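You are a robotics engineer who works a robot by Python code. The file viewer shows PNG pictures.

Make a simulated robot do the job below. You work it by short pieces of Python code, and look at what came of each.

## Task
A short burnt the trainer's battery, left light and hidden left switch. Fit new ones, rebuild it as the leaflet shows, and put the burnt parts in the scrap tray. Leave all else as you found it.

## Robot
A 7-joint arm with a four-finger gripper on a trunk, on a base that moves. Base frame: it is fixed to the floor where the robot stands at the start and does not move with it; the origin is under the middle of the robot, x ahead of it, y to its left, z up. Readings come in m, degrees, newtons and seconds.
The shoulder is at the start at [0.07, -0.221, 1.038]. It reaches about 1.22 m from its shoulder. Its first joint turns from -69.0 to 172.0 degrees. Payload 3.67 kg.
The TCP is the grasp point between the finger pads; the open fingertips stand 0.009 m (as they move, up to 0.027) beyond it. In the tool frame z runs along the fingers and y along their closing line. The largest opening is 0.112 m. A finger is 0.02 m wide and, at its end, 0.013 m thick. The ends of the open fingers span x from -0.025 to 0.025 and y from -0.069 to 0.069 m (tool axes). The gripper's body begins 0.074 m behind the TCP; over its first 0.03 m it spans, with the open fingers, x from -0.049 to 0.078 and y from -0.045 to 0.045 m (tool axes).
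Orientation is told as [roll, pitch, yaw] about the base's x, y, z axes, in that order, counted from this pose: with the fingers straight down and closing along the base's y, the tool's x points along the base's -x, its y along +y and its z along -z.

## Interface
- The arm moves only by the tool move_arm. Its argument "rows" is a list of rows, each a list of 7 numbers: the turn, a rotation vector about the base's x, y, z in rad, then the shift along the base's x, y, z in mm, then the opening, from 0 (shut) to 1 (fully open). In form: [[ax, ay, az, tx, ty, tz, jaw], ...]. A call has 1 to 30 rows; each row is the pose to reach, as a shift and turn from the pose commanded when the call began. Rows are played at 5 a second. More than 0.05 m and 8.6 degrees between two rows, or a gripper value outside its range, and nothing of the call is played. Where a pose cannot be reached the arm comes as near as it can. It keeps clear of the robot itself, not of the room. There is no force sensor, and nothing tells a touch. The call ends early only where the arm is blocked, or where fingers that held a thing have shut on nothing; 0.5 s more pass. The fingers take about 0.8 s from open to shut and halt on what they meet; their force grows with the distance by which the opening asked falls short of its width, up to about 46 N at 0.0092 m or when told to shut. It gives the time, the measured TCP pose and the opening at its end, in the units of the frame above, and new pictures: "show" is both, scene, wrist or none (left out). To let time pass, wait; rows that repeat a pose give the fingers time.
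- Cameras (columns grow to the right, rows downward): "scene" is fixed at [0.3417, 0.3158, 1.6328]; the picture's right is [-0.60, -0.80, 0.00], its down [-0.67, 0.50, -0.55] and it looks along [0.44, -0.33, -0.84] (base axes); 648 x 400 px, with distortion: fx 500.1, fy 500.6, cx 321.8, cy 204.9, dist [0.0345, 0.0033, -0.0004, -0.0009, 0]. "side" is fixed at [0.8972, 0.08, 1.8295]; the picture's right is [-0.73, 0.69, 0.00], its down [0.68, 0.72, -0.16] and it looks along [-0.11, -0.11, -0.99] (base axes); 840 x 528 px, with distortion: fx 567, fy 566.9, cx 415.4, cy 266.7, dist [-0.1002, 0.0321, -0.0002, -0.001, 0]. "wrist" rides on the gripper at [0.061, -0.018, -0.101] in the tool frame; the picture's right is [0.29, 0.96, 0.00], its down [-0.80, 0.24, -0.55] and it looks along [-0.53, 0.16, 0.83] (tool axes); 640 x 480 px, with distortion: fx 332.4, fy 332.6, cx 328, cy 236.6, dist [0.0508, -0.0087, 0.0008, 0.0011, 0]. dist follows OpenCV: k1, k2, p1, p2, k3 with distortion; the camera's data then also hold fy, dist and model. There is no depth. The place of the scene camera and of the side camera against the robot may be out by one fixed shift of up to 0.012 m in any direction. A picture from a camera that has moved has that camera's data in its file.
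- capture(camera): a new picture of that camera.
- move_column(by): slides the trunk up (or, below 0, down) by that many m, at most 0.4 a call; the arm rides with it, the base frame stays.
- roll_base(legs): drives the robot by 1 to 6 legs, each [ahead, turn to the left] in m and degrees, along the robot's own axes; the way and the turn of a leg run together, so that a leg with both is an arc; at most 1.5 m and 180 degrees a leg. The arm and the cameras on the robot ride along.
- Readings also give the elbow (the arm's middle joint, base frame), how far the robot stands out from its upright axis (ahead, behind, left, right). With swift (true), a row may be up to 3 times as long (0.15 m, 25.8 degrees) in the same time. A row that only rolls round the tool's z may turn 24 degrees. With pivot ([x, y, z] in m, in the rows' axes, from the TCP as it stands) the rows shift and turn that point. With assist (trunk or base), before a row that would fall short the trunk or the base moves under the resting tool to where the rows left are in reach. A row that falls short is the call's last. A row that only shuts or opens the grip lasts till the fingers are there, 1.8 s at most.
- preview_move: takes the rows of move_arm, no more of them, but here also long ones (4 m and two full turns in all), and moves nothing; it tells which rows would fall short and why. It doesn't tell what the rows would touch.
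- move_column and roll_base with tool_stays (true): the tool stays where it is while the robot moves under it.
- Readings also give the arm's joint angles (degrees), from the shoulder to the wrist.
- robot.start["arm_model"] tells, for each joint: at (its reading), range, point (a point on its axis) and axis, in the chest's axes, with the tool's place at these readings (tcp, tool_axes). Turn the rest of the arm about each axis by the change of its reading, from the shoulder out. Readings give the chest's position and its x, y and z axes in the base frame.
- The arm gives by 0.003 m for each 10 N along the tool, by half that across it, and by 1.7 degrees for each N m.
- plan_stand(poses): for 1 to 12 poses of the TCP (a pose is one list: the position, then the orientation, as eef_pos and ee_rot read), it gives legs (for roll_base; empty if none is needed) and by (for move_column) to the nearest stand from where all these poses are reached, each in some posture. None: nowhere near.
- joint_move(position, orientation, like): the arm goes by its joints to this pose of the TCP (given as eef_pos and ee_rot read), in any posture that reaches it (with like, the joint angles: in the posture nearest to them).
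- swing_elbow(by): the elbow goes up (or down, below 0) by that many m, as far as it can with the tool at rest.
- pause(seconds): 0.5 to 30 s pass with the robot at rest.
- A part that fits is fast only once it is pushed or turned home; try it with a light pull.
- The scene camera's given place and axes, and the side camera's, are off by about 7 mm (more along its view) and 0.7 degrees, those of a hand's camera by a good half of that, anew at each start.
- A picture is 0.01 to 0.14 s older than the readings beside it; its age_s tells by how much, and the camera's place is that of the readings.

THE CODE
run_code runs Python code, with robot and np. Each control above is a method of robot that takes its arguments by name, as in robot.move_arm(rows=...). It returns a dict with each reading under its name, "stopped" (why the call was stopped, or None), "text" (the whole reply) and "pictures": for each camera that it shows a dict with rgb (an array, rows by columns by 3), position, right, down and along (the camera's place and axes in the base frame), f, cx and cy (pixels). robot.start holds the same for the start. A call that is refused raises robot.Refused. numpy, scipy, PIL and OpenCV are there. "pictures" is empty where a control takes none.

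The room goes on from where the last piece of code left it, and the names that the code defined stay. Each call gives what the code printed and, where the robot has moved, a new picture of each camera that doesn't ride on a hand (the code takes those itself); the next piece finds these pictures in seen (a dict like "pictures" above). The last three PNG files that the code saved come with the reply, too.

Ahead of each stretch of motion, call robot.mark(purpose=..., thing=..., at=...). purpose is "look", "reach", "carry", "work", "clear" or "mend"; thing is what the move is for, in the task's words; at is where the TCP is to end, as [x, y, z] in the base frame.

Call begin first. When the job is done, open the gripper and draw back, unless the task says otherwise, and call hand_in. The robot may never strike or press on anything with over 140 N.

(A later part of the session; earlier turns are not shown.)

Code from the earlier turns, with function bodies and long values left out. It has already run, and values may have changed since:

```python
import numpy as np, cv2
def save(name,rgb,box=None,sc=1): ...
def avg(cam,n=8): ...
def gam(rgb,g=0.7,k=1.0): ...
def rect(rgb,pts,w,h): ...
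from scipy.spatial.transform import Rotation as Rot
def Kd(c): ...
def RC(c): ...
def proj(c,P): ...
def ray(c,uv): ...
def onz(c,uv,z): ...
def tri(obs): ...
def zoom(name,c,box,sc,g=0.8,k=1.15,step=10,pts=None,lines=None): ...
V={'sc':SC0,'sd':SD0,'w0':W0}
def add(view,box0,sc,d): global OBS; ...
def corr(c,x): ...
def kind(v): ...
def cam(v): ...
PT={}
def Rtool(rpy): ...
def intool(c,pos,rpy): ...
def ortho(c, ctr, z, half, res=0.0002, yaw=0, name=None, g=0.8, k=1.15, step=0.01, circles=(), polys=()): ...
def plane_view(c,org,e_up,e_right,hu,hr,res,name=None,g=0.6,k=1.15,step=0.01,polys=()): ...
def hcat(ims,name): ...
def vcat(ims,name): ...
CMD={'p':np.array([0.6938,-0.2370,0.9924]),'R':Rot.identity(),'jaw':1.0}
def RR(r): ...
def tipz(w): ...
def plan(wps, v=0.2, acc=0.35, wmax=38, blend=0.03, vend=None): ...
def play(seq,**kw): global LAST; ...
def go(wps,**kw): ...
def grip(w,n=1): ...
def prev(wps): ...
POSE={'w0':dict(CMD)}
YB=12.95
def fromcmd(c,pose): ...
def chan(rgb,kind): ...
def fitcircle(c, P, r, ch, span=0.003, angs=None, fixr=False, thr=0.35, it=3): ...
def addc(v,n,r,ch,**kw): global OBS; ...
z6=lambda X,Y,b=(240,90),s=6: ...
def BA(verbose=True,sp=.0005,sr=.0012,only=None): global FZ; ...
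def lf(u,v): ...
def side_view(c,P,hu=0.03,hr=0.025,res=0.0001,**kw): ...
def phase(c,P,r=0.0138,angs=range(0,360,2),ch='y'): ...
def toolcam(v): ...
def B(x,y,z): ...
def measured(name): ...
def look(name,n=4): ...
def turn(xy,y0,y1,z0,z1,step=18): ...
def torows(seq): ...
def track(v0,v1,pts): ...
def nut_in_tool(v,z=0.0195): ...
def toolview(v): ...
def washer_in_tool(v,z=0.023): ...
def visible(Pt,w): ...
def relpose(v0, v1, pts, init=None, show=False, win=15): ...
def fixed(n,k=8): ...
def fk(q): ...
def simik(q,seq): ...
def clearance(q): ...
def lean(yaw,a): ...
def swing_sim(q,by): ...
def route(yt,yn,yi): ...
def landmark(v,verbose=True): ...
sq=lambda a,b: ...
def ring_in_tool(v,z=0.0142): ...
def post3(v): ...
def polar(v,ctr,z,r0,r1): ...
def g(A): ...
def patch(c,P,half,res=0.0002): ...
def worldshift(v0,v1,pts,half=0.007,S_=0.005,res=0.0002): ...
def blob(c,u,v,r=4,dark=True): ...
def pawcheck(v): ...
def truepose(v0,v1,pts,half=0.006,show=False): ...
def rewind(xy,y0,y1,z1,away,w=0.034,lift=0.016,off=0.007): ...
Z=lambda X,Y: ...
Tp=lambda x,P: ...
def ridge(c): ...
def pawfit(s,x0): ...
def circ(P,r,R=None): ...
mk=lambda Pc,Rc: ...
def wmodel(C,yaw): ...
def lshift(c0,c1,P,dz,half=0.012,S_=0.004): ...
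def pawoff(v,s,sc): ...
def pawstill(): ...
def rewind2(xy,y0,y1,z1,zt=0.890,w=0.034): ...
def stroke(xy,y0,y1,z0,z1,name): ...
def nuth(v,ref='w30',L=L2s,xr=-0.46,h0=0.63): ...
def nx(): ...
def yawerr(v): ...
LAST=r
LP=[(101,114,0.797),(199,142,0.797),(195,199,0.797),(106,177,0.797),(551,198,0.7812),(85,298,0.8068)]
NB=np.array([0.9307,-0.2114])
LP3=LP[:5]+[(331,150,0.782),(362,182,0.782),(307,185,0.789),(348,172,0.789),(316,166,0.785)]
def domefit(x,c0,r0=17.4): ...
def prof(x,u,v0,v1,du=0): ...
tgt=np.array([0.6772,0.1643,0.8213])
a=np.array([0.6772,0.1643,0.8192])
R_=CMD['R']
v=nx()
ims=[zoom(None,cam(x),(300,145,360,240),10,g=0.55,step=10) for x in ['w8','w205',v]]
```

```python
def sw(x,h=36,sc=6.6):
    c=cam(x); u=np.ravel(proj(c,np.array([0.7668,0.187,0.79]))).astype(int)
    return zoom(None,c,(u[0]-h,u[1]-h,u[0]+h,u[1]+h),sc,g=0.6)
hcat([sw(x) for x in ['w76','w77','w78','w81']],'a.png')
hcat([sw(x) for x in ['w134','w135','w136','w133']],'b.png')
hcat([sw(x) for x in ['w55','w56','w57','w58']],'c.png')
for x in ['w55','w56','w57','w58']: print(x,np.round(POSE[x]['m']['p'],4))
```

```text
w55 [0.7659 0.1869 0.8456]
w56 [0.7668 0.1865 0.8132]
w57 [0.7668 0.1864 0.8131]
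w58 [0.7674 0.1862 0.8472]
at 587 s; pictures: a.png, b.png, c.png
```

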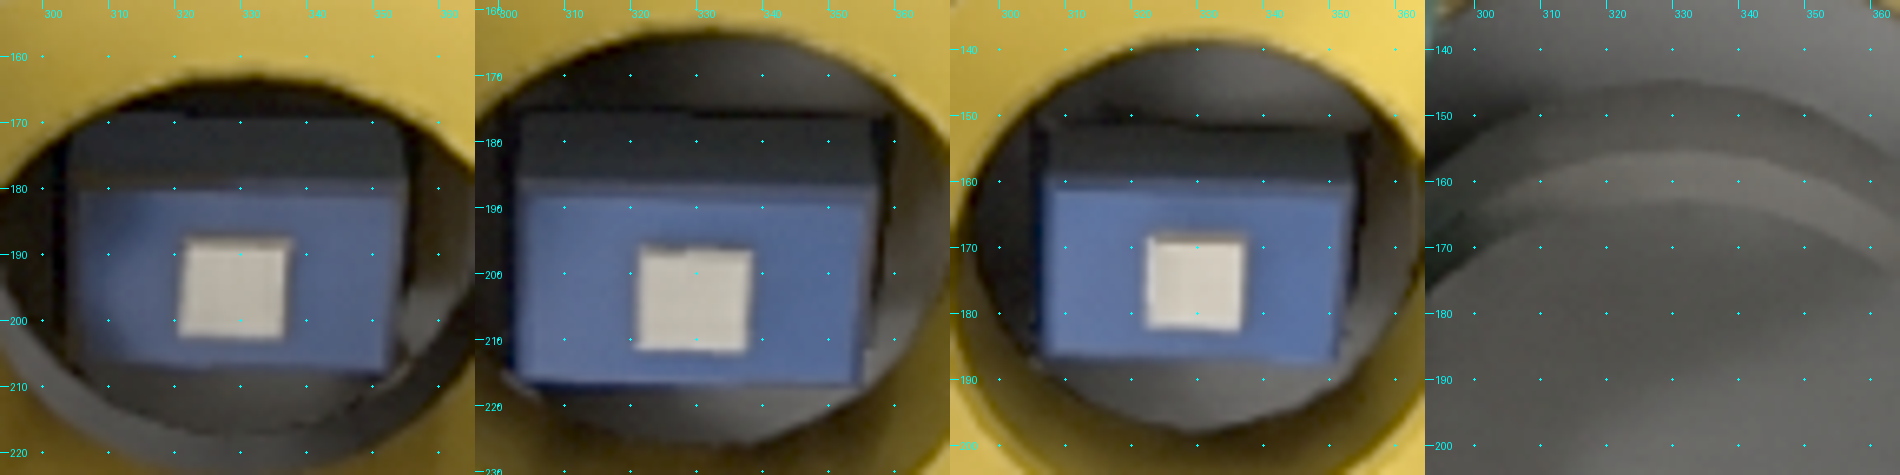

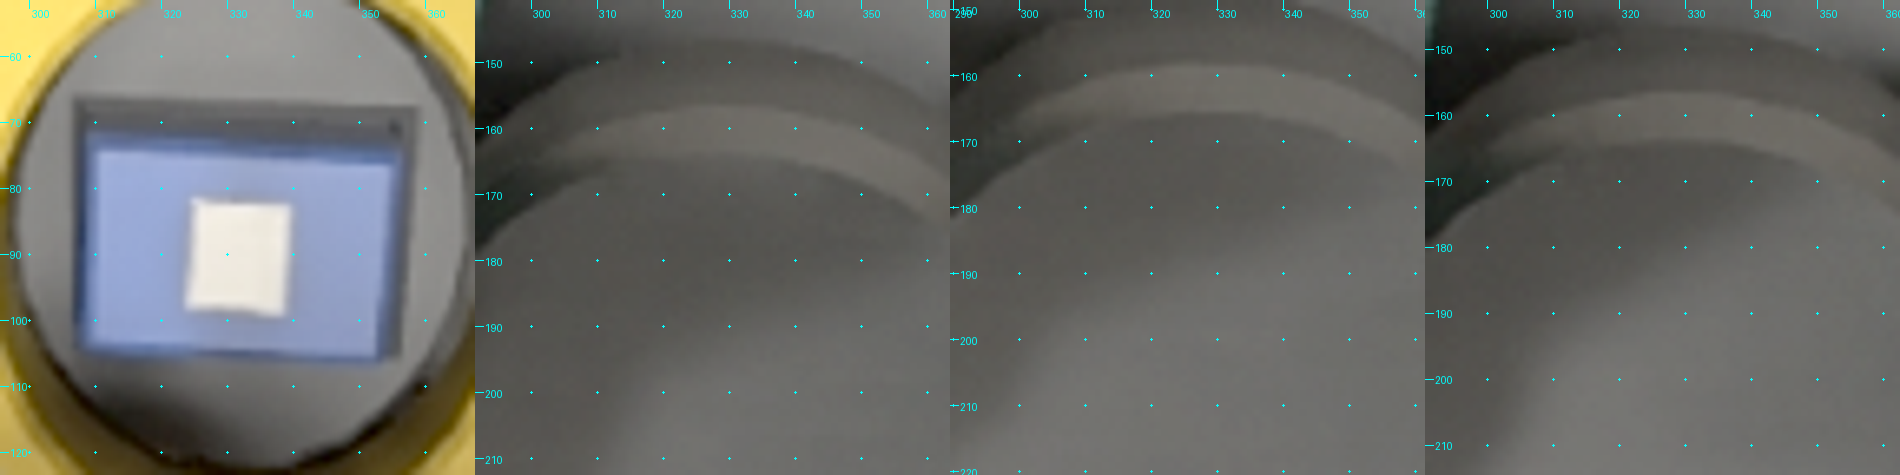

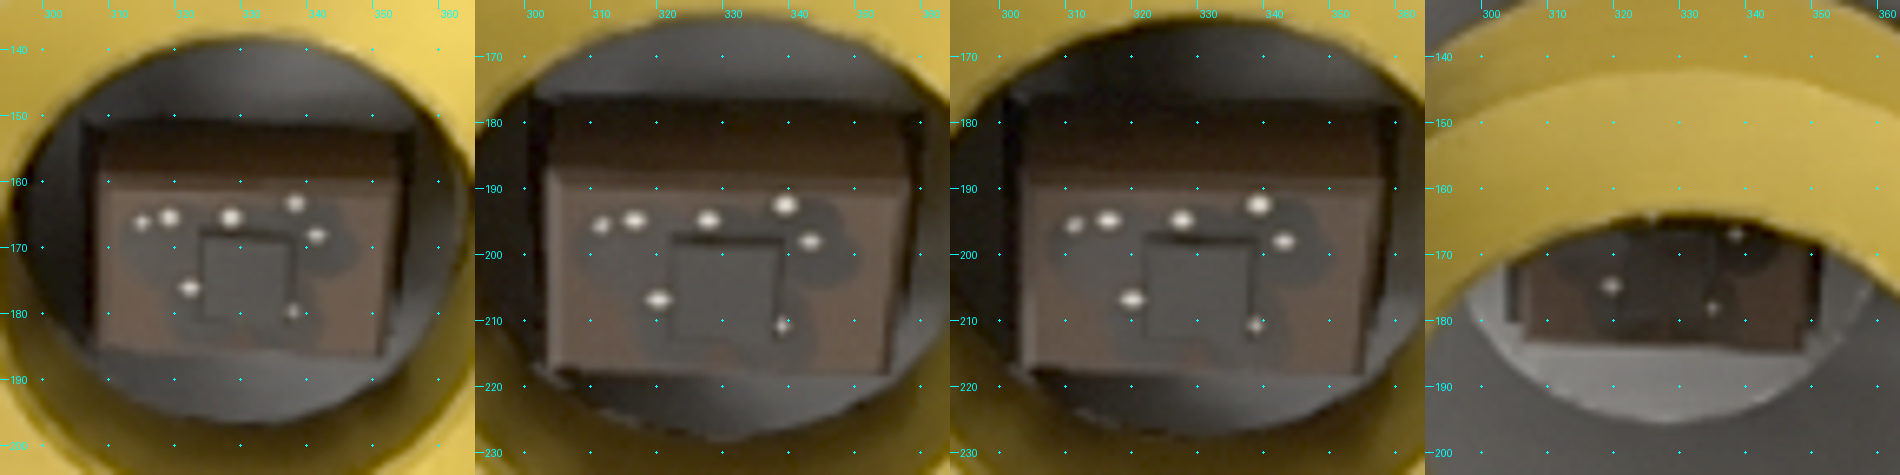

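```python
wp=[((0.6772,0.1643,0.925),None,None),((*NB,0.925),None,0.046),((*NB,0.862),None,None)]
seq=plan(wp,v=0.25,blend=0.035)
Q=simik(LAST['joint angles'],seq); cl=min(clearance(x)[0] for x in Q); print(cl); assert cl>0.16
robot.mark(purpose='reach',thing='new battery',at=[NB[0],NB[1],0.8185])
play(seq)
v=nx()
hcat([zoom(None,cam(v),(0,0,640,480),1.5,g=0.8,step=50),zoom(None,cam(v),(280,100,390,215),8,g=0.7)],'a.png')
```

```text
0.21840803382348983
t=591.3 rows=17 cmd=[ 0.9307 -0.2114  0.862 ] rpy=[ 0.   0.  12.9] err_mm=[-0.1 -0.9  0.8] err_deg=[-0.08 -0.12 -0.05] open=0.0441 j=[119.9, 19.6, 34.0, 70.0, -43.8, -64.7, 12.1] stopped=None
w213 meas - cmd [ 0.37 -1.06  1.28] [-0.06 -0.09 -0.08]
at 591 s; pictures: scene, side, a.png
```

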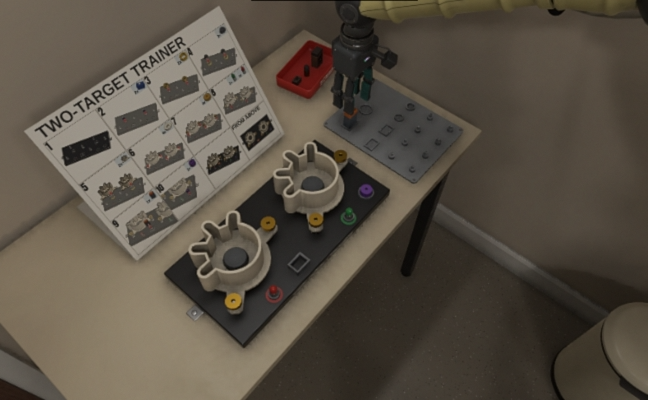

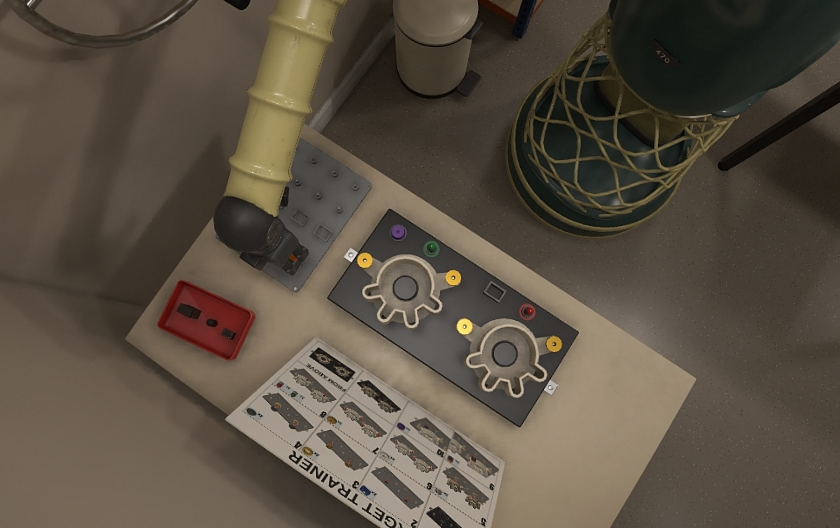

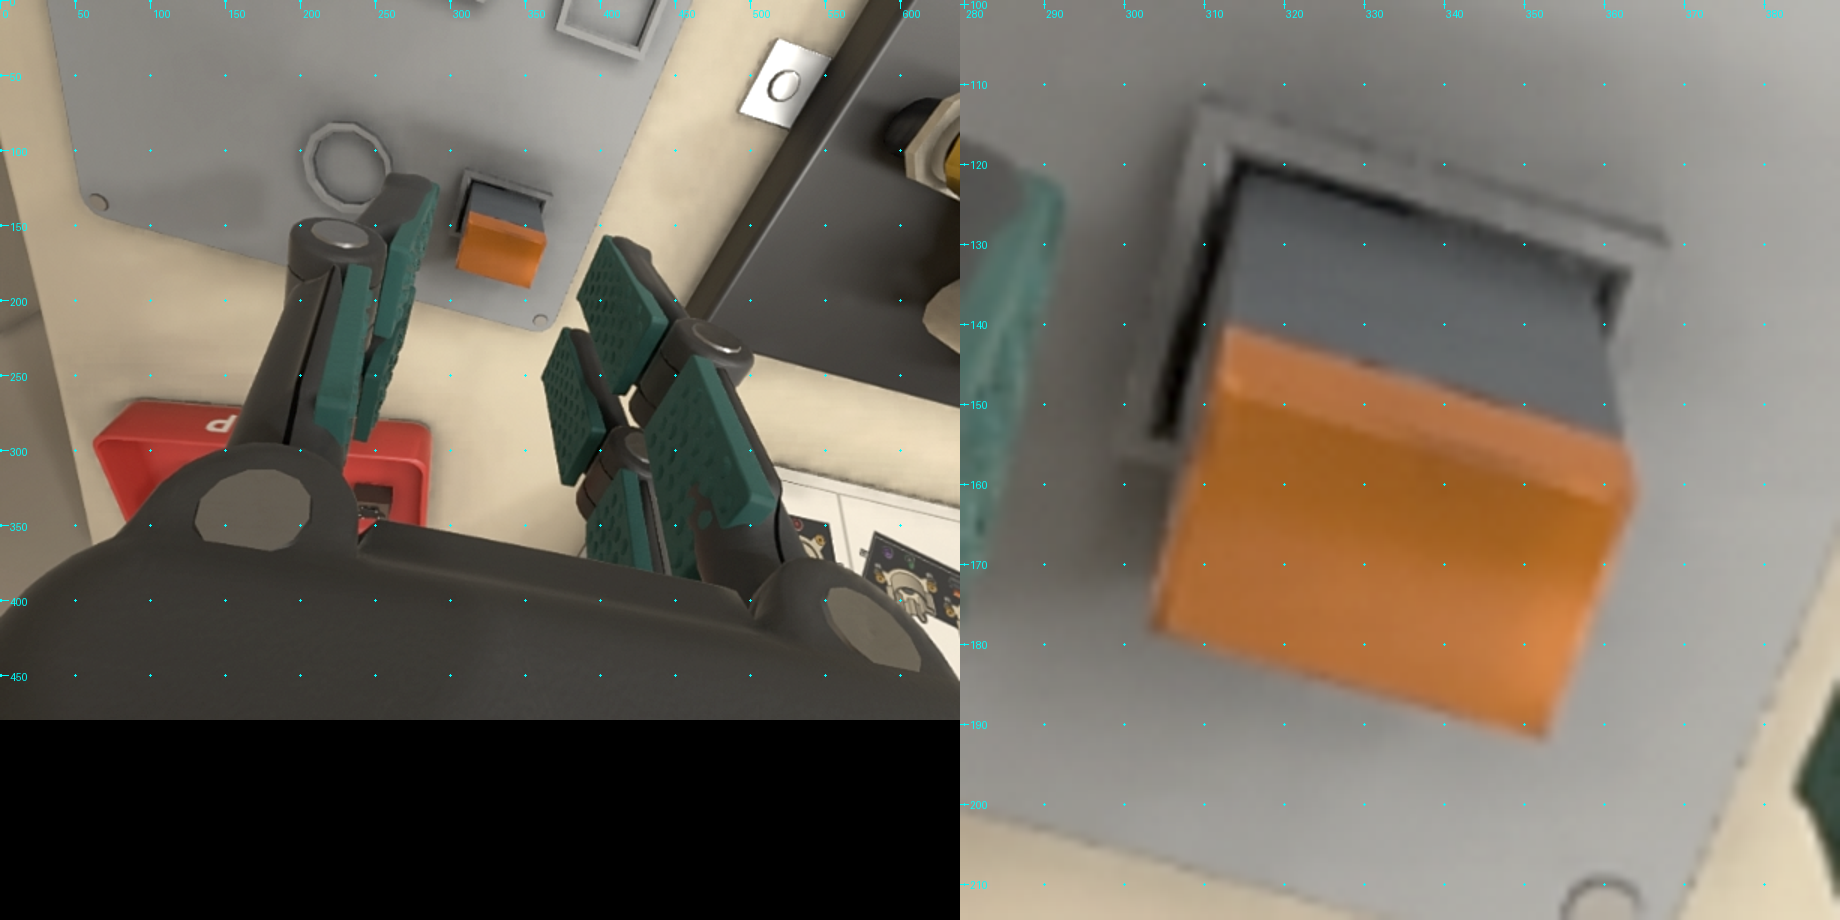

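```python
def rect(x,U,z):
    P=np.array([onz(cam(x),np.array(u,float),z) for u in U]).reshape(4,3)
    c=P.mean(0); a=(P[1]-P[0]+P[2]-P[3])/2; b=(P[3]-P[0]+P[2]-P[1])/2
    print(x,'z',z,'centre',np.round(c,4),'rel tcp mm',np.round((c-POSE[x]['m']['p'])*1000,1),'size',np.round([np.linalg.norm(a)*1e3,np.linalg.norm(b)*1e3],2),'yaw',np.round([np.degrees(np.arctan2(a[1],a[0]))-90,np.degrees(np.arctan2(b[1],b[0]))],2)); return c
Un=[(311.3,147.8),(364.3,162.8),(353,192.3),(303,178.3)]
for z in (0.807,0.8095,0.812): rect('w213',Un,z)
hcat([zoom(None,cam('w2'),(280,125,390,245),7,g=0.55),zoom(None,cam('w4'),(280,125,390,245),7,g=0.55)],'a.png')
zoom('b.png',cam('w1'),(280,90,390,200),8,g=0.55)
print({k:np.round(PT[k],4) for k in PT if k.startswith('b')})
```

```text
w213 z 0.807 centre [ 0.9315 -0.2108  0.807 ] rel tcp mm [  0.4   1.7 -56.3] size [27.42 16.89] yaw [13.04 12.83]
w213 z 0.8095 centre [ 0.9306 -0.2113  0.8095] rel tcp mm [ -0.5   1.2 -53.8] size [26.99 16.63] yaw [13.04 12.83]
w213 z 0.812 centre [ 0.9297 -0.2118  0.812 ] rel tcp mm [ -1.3   0.6 -51.3] size [26.56 16.36] yaw [13.04 12.83]
{'bBL': array([0.8355, 0.3033, 0.7808]), 'bBR': array([ 0.9311, -0.113 ,  0.7807]), 'bFL': array([0.6335, 0.2568, 0.7807]), 'bFR': array([ 0.7297, -0.1586,  0.7808]), 'buz': array([ 0.7512, -0.1112,  0.7985]), 'bi1': array([0.7022, 0.0825, 0.747 ]), 'bi2': array([0.6839, 0.1051, 0.802 ]), 'bs1': array([0.6894, 0.0743, 0.7971]), 'bs2': array([0.6817, 0.1081, 0.7968]), 'bs3': array([0.7066, 0.1138, 0.7967]), 'bs4': array([0.7146, 0.0799, 0.7968])}
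at 591 s; pictures: a.png, b.png
```

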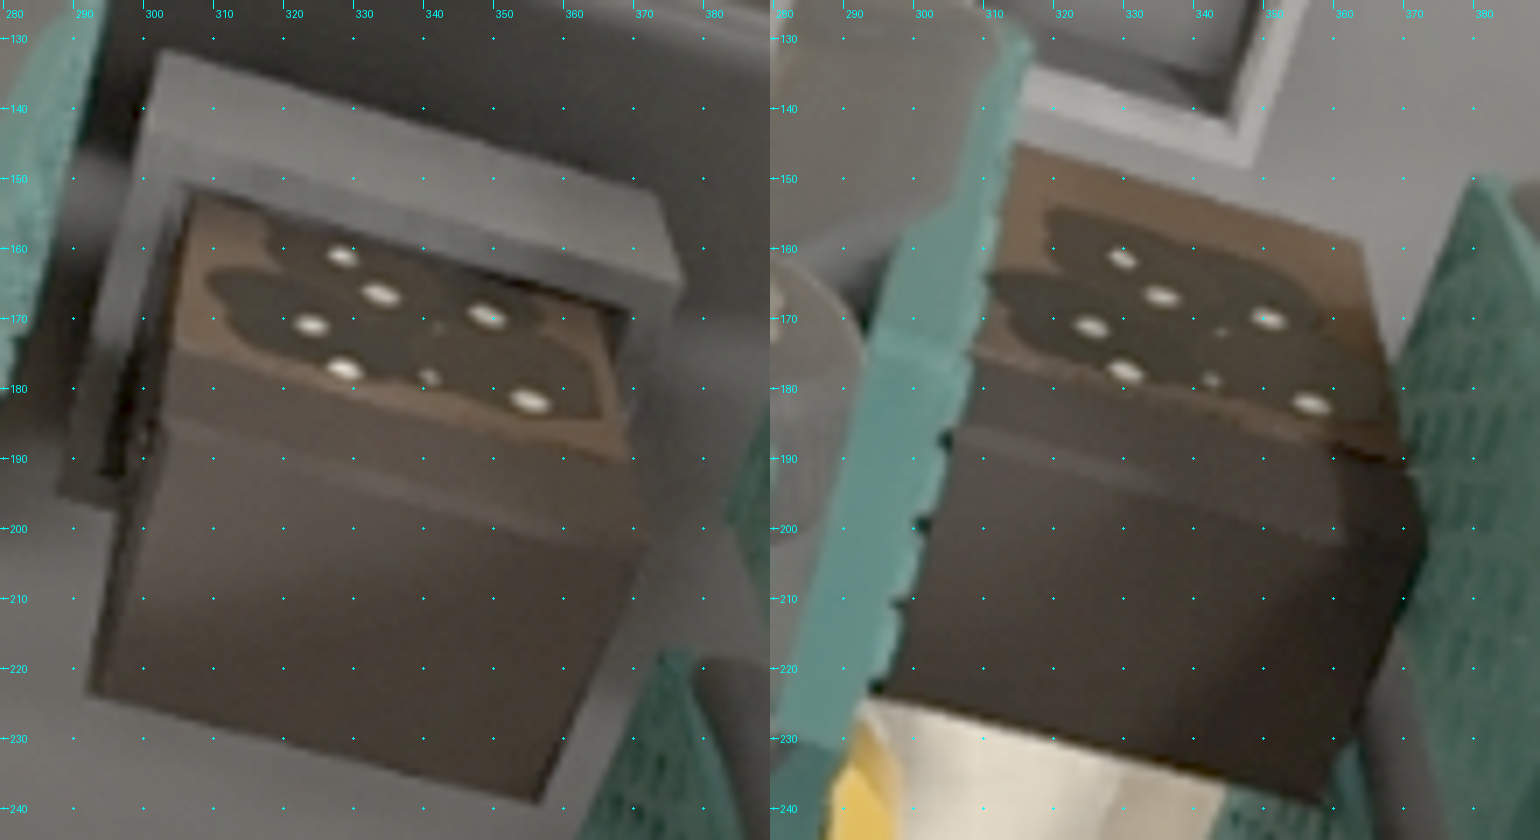

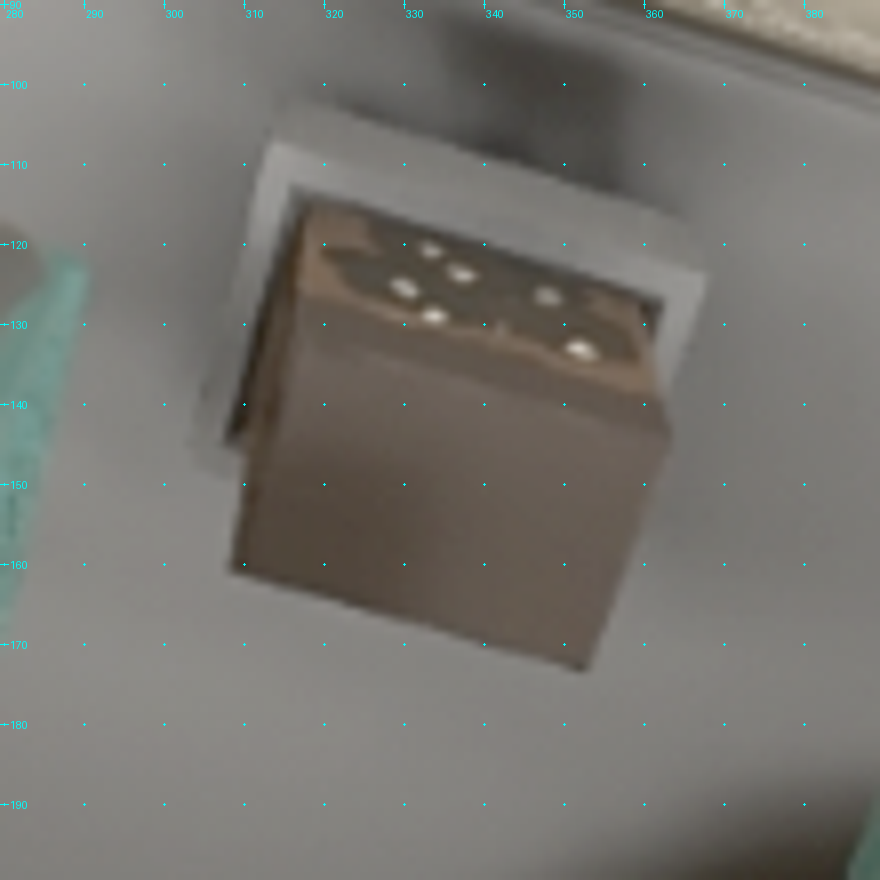

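```python
U2=[(302.5,184.8),(371.8,203.6),(356.5,239.7),(293.3,223.8)]
U1=[(316,131.2),(363.6,144.3),(352.8,173.6),(308.6,161)]
for z in (0.8245,0.826,0.8275): rect('w2',U2,z); rect('w1',U1,z)
print(np.mean([PT['bs%d'%i] for i in range(1,5)],0))
```

```text
w2 z 0.8245 centre [0.6991 0.0947 0.8245] rel tcp mm [-1.5 -0.3 -7.5] size [26.54 17.18] yaw [12.78 13.73]
w1 z 0.8245 centre [0.6984 0.0943 0.8245] rel tcp mm [ -2.5   1.3 -74.7] size [26.49 17.42] yaw [13.55 13.43]
w2 z 0.826 centre [0.6984 0.0943 0.826 ] rel tcp mm [-2.3 -0.8 -6. ] size [26.18 16.95] yaw [12.78 13.73]
w1 z 0.826 centre [0.698 0.094 0.826] rel tcp mm [ -2.9   1.  -73.2] size [26.27 17.27] yaw [13.55 13.43]
w2 z 0.8275 centre [0.6976 0.0938 0.8275] rel tcp mm [-3.  -1.2 -4.5] size [25.82 16.72] yaw [12.78 13.73]
w1 z 0.8275 centre [0.6975 0.0938 0.8275] rel tcp mm [ -3.4   0.7 -71.7] size [26.04 17.13] yaw [13.55 13.43]
[0.6981 0.094  0.7968]
at 591 s; pictures: none, as the robot has not moved
```

```python
gb=np.array([0.9302,-0.2104,0.8160])
robot.mark(purpose='reach',thing='new battery',at=gb.tolist())
go([(gb,None,0.042)],v=0.08,acc=0.2)
v=nx()
hcat([zoom(None,cam('w2'),(270,125,400,255),7,g=0.6),zoom(None,cam(v),(270,125,400,255),7,g=0.6)],'a.png')
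```

```text
t=592.8 rows=5 cmd=[ 0.9302 -0.2104  0.816 ] rpy=[ 0.   0.  12.9] err_mm=[0.4 0.4 0.3] err_deg=[-0.08 -0.12 -0.05] open=0.0418 j=[117.4, 19.0, 32.8, 70.4, -43.9, -61.2, 12.4] stopped=None
w214 meas - cmd [ 0.42 -0.76  0.17] [-0.06 -0.08 -0.1 ]
at 593 s; pictures: scene, side, a.png
```

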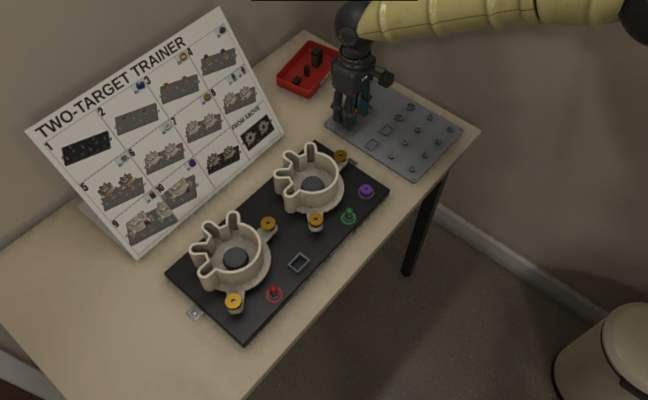

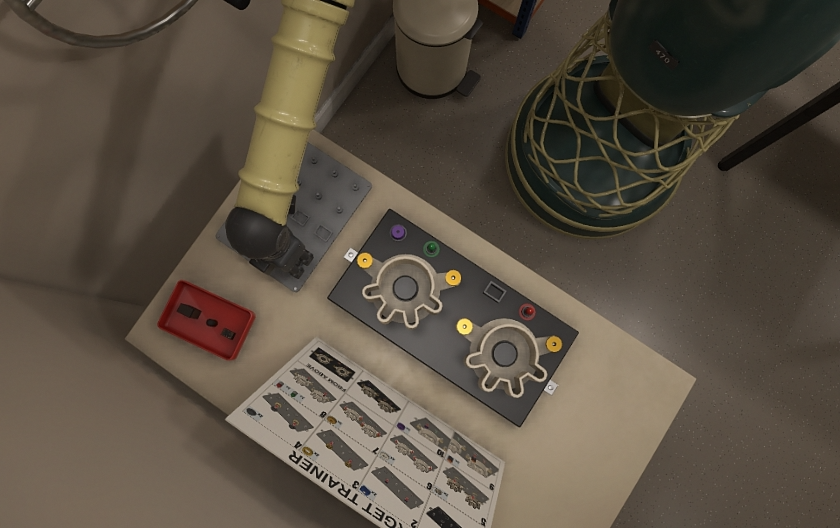

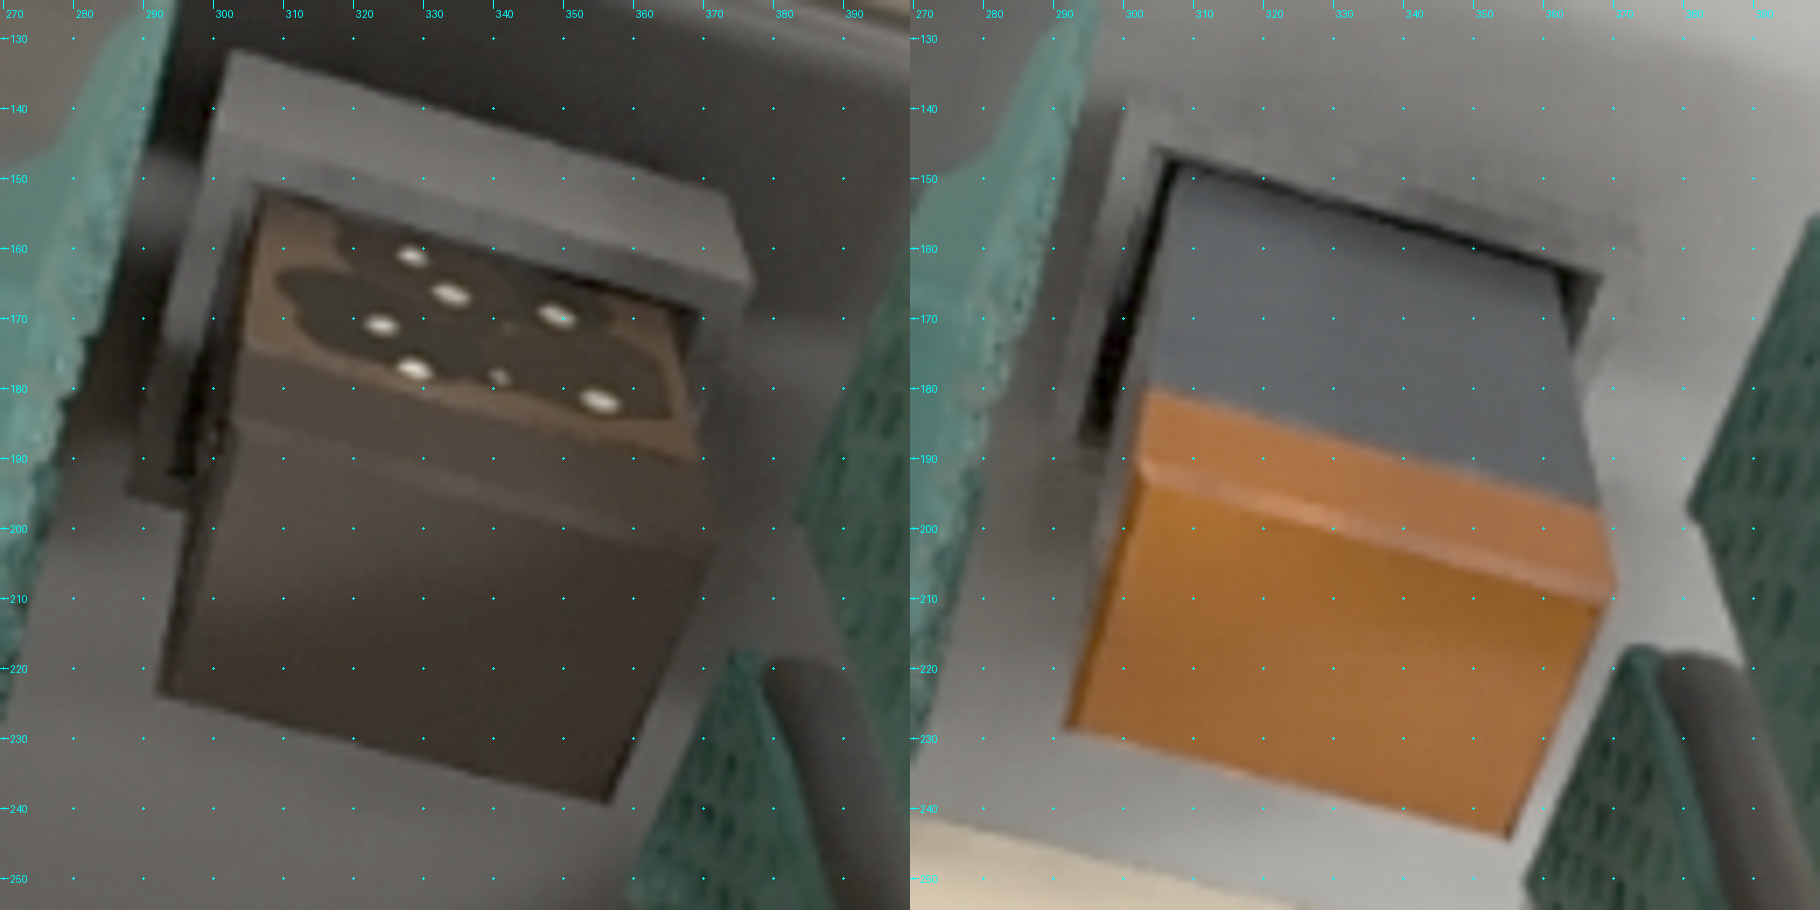

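```python
Un2=[(301.7,189.8),(370.6,208.8),(355.6,244.8),(292.5,229)]
for z in (0.8095,0.8105): rect('w214',Un2,z)
grip(0.018)
v=nx()
hcat([zoom(None,cam('w3'),(270,125,400,255),7,g=0.6),zoom(None,cam(v),(270,125,400,255),7,g=0.6)],'a.png')
```

```text
w214 z 0.8095 centre [ 0.9308 -0.2112  0.8095] rel tcp mm [ 0.2 -0.1 -6.7] size [26.51 17.4 ] yaw [12.71 14.12]
w214 z 0.8105 centre [ 0.9303 -0.2115  0.8105] rel tcp mm [-0.3 -0.4 -5.7] size [26.27 17.24] yaw [12.71 14.12]
t=593.3 rows=1 cmd=[ 0.9302 -0.2104  0.816 ] rpy=[ 0.   0.  12.9] err_mm=[ 0.1 -0.1  1.3] err_deg=[-0.08 -0.12 -0.05] open=0.0262 j=[117.4, 19.0, 32.8, 70.5, -43.9, -61.2, 12.4] stopped=None
w215 meas - cmd [-0.31 -0.48  0.62] [-0.03 -0.06 -0.08]
at 593 s; pictures: scene, side, a.png
```

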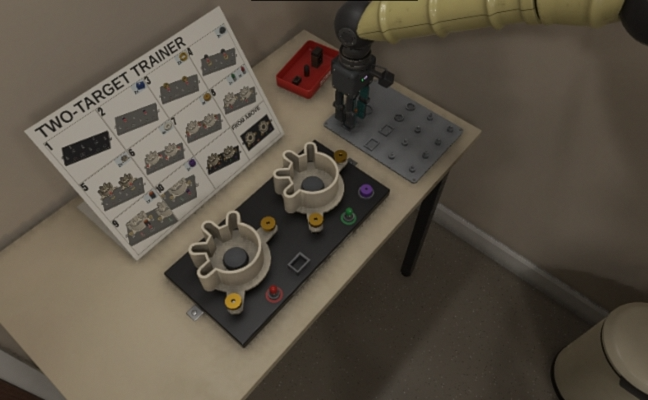

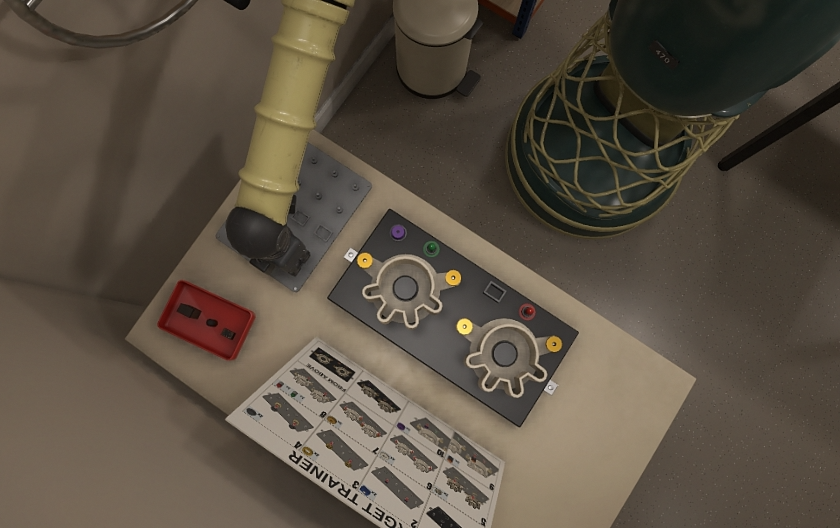

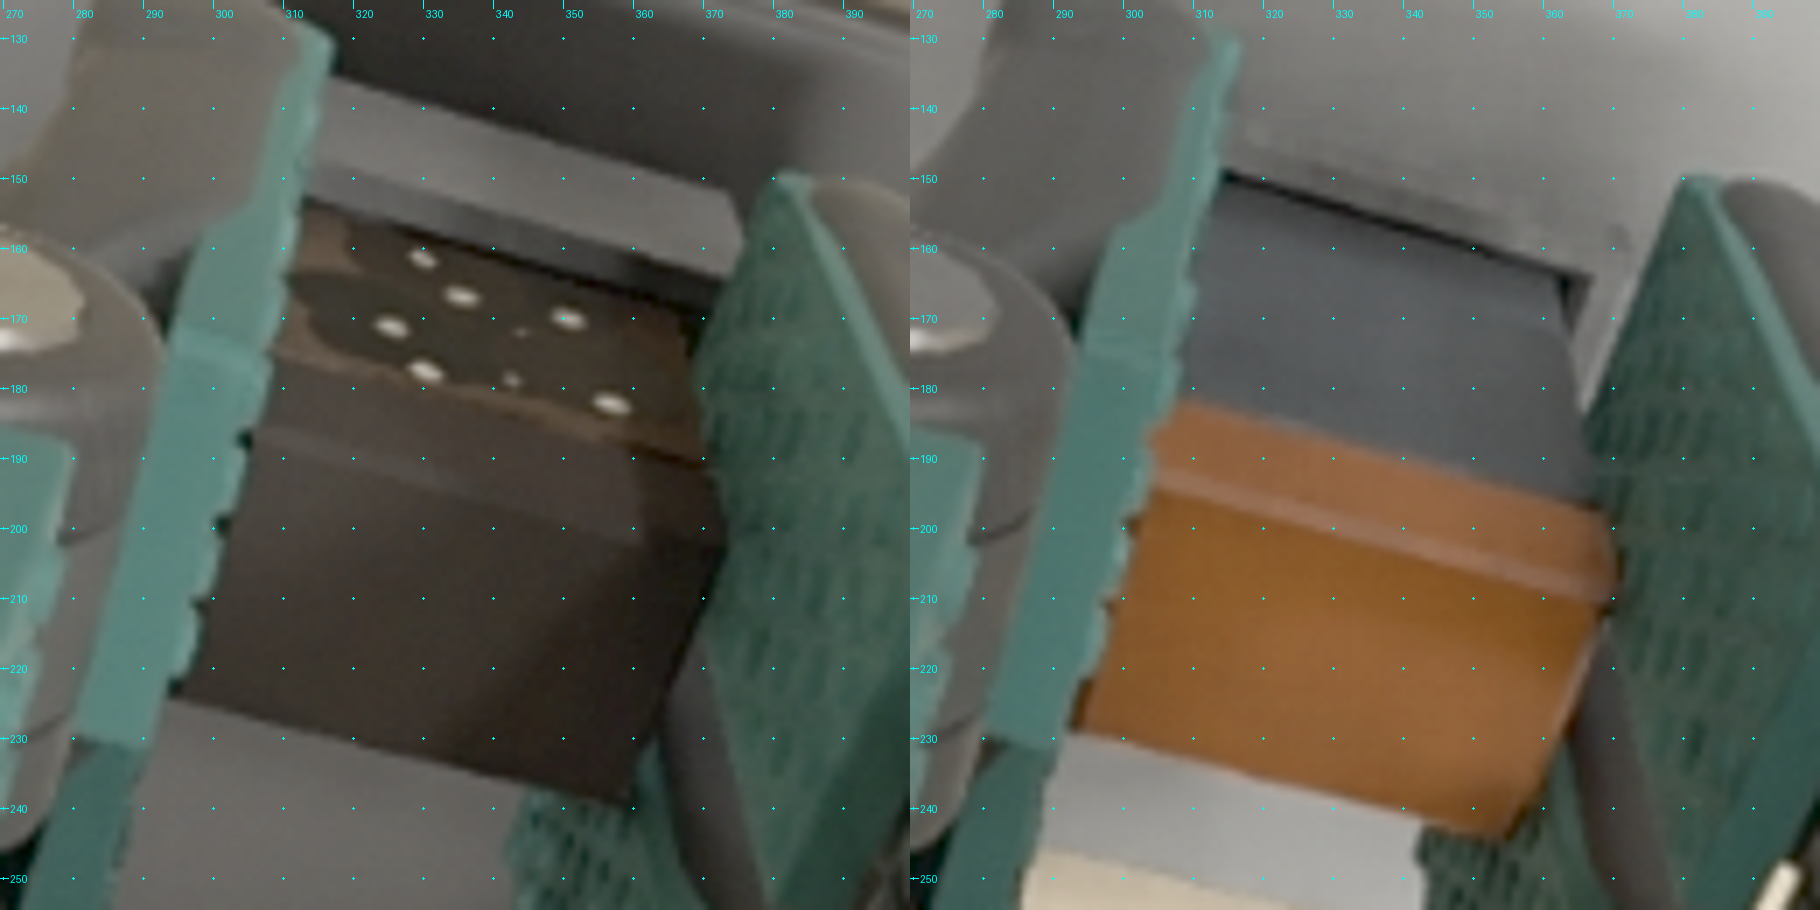

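```python
SB=np.array([0.6978,0.0941])
wp=[((gb[0],gb[1],0.93),None,None),((*SB,0.93),None,None),((*SB,0.858),None,None)]
seq=plan(wp,v=0.22,blend=0.035)
Q=simik(LAST['joint angles'],seq); cl=min(clearance(x)[0] for x in Q); print(cl); assert cl>0.16
robot.mark(purpose='carry',thing='new battery',at=[SB[0],SB[1],0.8325])
play(seq)
v=nx()
hcat([zoom(None,cam(v),(0,0,640,480),1.5,g=0.8,step=50),zoom(None,cam(v),(280,110,400,255),7,g=0.6)],'a.png')
zoom('b.png',cam('w3'),(0,0,640,480),2,g=0.7,step=50)
```

```text
0.2063769312656988
t=597.2 rows=17 cmd=[0.6978 0.0941 0.858 ] rpy=[ 0.   0.  12.9] err_mm=[-1.6 -0.5  2.7] err_deg=[-0.08 -0.12 -0.05] open=0.0262 j=[132.7, 1.6, 39.5, 99.4, -40.0, -48.8, 44.4] stopped=None
w216 meas - cmd [-0.66 -0.58  1.87] [-0.05 -0.07 -0.04]
at 597 s; pictures: scene, side, a.png, b.png
```

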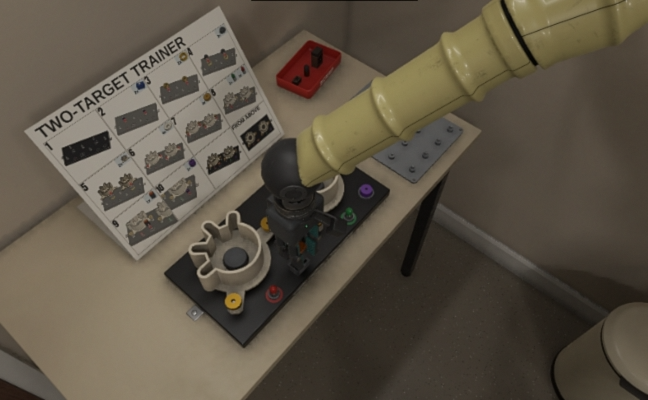

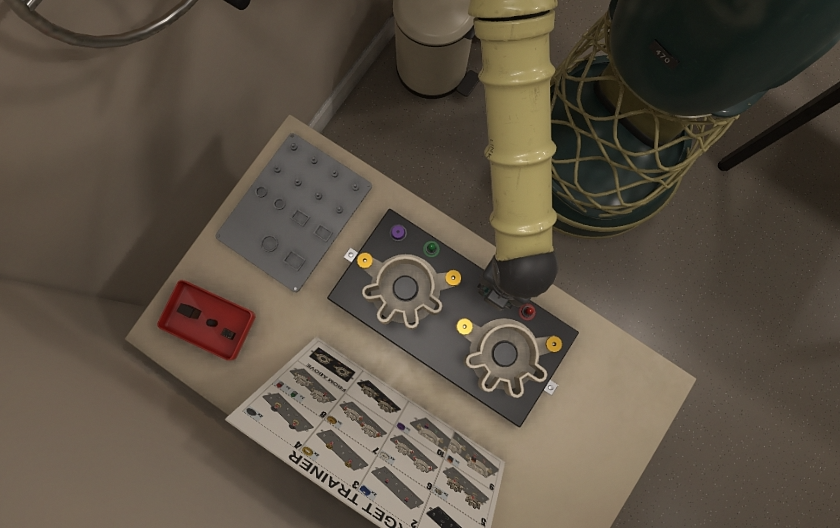

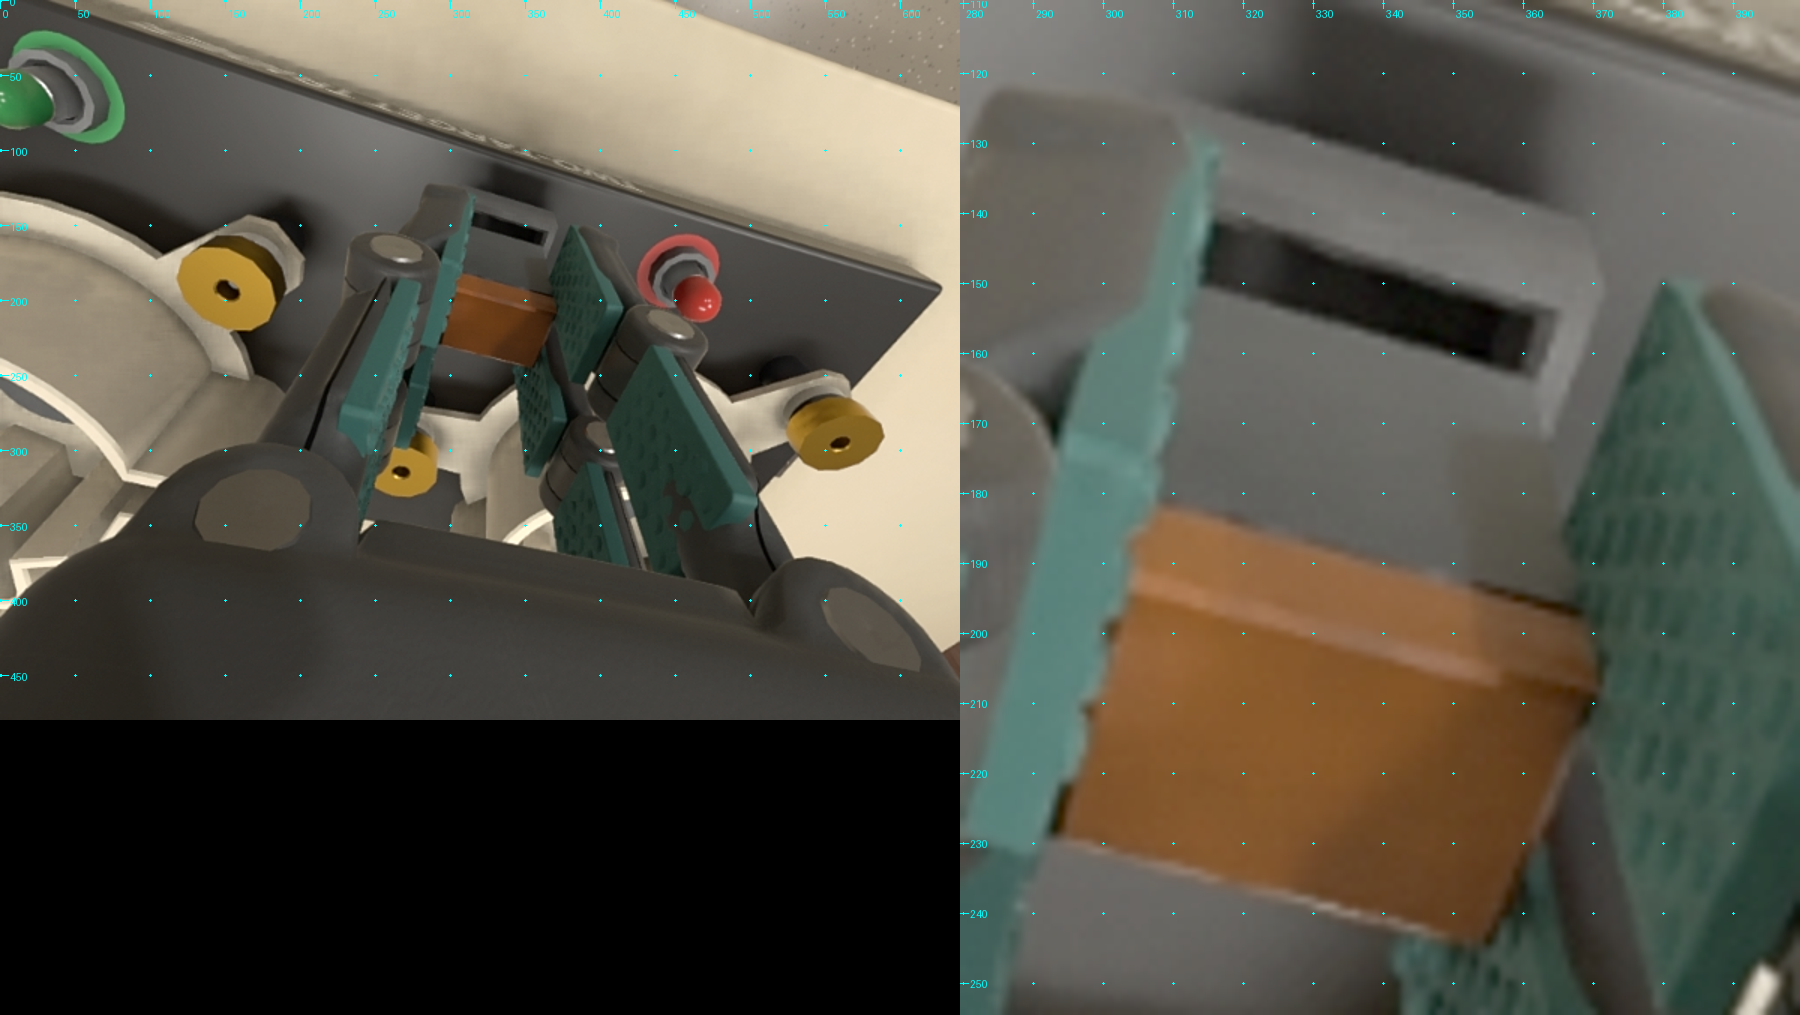

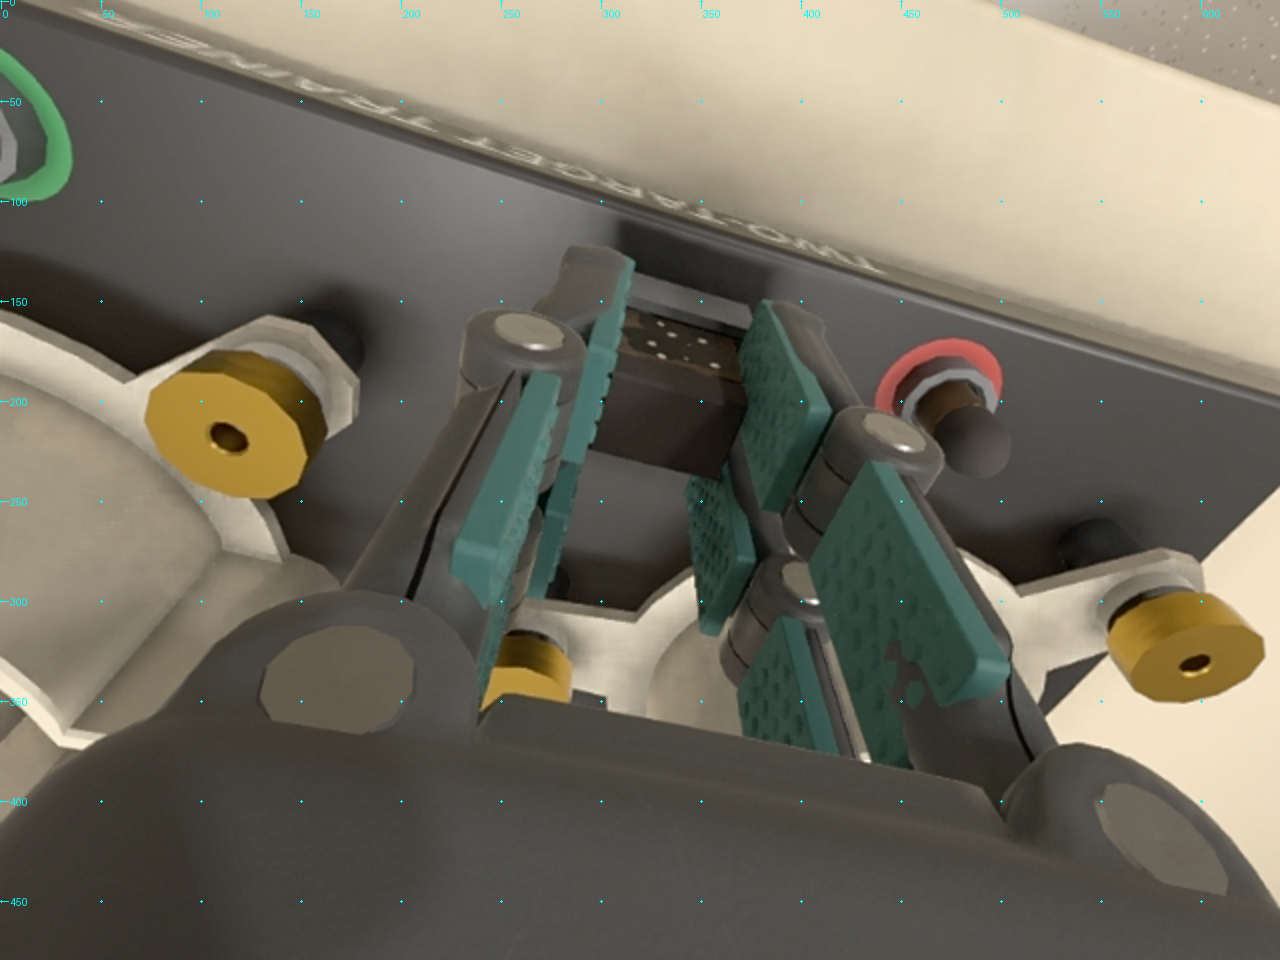

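```python
BP=[(114,218,0.8245),(133,158,0.807),(63,190,0.807),(30,93,0.782),(470,170,0.782),(497,180,0.782),(597,331,0.8245),(143,278,0.807),(178,193,0.807)]
t=truepose('w3','w216',BP,show=True)
t4=truepose('w3','w4',BP,show=True)
tv=toolview('w216'); to=toolview('w4')
Rb=Rot.from_euler('z',YB,degrees=True)
for dz in (0,-0.0005):
  for un,uo,z in [((354.7,244.7),(358.5,240),-0.0058),((370.5,209),(373.5,203.5),-0.0063),((361.7,163.5),(364.3,159.3),-0.0506)]:
    a=np.ravel(onz(tv,np.array(un),z+dz)); b=np.ravel(onz(to,np.array(uo),z)); print(dz,np.round(a*1e3,1),np.round((a-b)*1e3,2))
print(POSE['w3']['m']['p'])
# direct: socket corners in this picture
c=cam('w216')
for u,z in [((371.3,150.7),0.797),((369.3,141.5),0.7812),((365,153.8),0.797)]: print(np.round(np.ravel(onz(c,np.array(u),z)),4))
for u,z in [((377.3,165),0.797),((373.5,152.5),0.7812),((370,169),0.797)]: print('w2',np.round(np.ravel(onz(cam('w2'),np.array(u),z)),4))
print(POSE['w216']['m']['p'])
```

```text
[-0.3  0.5  0.2 -0.1  0.5 -0.1 -0.3  0.2 -0.2  0.  -0.2 -0.   0.3  0.4  0.1 -0.5  0.1 -0.6]
w216 true tcp [0.6981 0.0928 0.8597] minus w3 [-2.75 -2.14 27.93] rot [-0.13 -0.03  0.02] 9 5.2
[-0.6  0.4  1.5 -1.4 -0.1  0.3 -1.4 -0.4 -0.1  0.3  0.2  0.5  0.4 -2.3]
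w4 true tcp [0.6996 0.0954 0.926 ] minus w3 [-1.21  0.4  94.21] rot [-0.06  0.01  0.07] 7 16.7
0 [ 8.4 12.6 -5.8] [ 2.6  -0.69  0.  ]
0 [-8.5 13.  -6.3] [ 2.5  -0.24  0.  ]
0 [ -9.1  13.1 -50.6] [ 2.34 -0.47  0.  ]
-0.0005 [ 8.7 12.7 -6.3] [ 2.92 -0.55 -0.5 ]
-0.0005 [-8.3 13.2 -6.8] [ 2.75 -0.09 -0.5 ]
-0.0005 [ -8.9  13.2 -51.1] [ 2.52 -0.37 -0.5 ]
[0.7009 0.095  0.8318]
[0.6809 0.1082 0.797 ]
[0.6809 0.1088 0.7812]
[0.6838 0.1063 0.797 ]
w2 [0.6816 0.108  0.797 ]
w2 [0.6816 0.1081 0.7812]
w2 [0.6847 0.1063 0.797 ]
[0.6971 0.0935 0.8599]
at 597 s; pictures: none, as the robot has not moved
```

```python
SB=np.array([0.6983,0.0953])
go([((*SB,0.852),None,None),((*SB,0.8325),None,None)],v=0.03,acc=0.08,blend=0.002)
v=nx(); t=truepose('w3',v,BP,show=True)
hcat([zoom(None,cam(x),(280,125,390,250),5.8,g=0.6) for x in ['w3','w216',v]],'a.png')
```

```text
t=598.7 rows=7 cmd=[0.6983 0.0953 0.8325] rpy=[ 0.   0.  12.9] err_mm=[-0.4 -1.2  1.2] err_deg=[-0.14  0.17 -0.05] open=0.0262 j=[131.1, 0.4, 38.3, 99.3, -40.4, -46.8, 44.7] stopped=None
w217 meas - cmd [ 0.01 -0.08  1.33] [-0.09  0.09 -0.07]
[ 0.4 -0.  -0.2  0.  -0.4  0.   0.1  0.1 -0.1  0.  -0.1  0.1  0.2  0.   0.2  0.  -0.  -0.3]
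w217 true tcp [0.6985 0.0942 0.8336] minus w3 [-2.32 -0.79  1.85] rot [-0.03  0.02 -0.05] 9 1.6
at 599 s; pictures: scene, side, a.png
```

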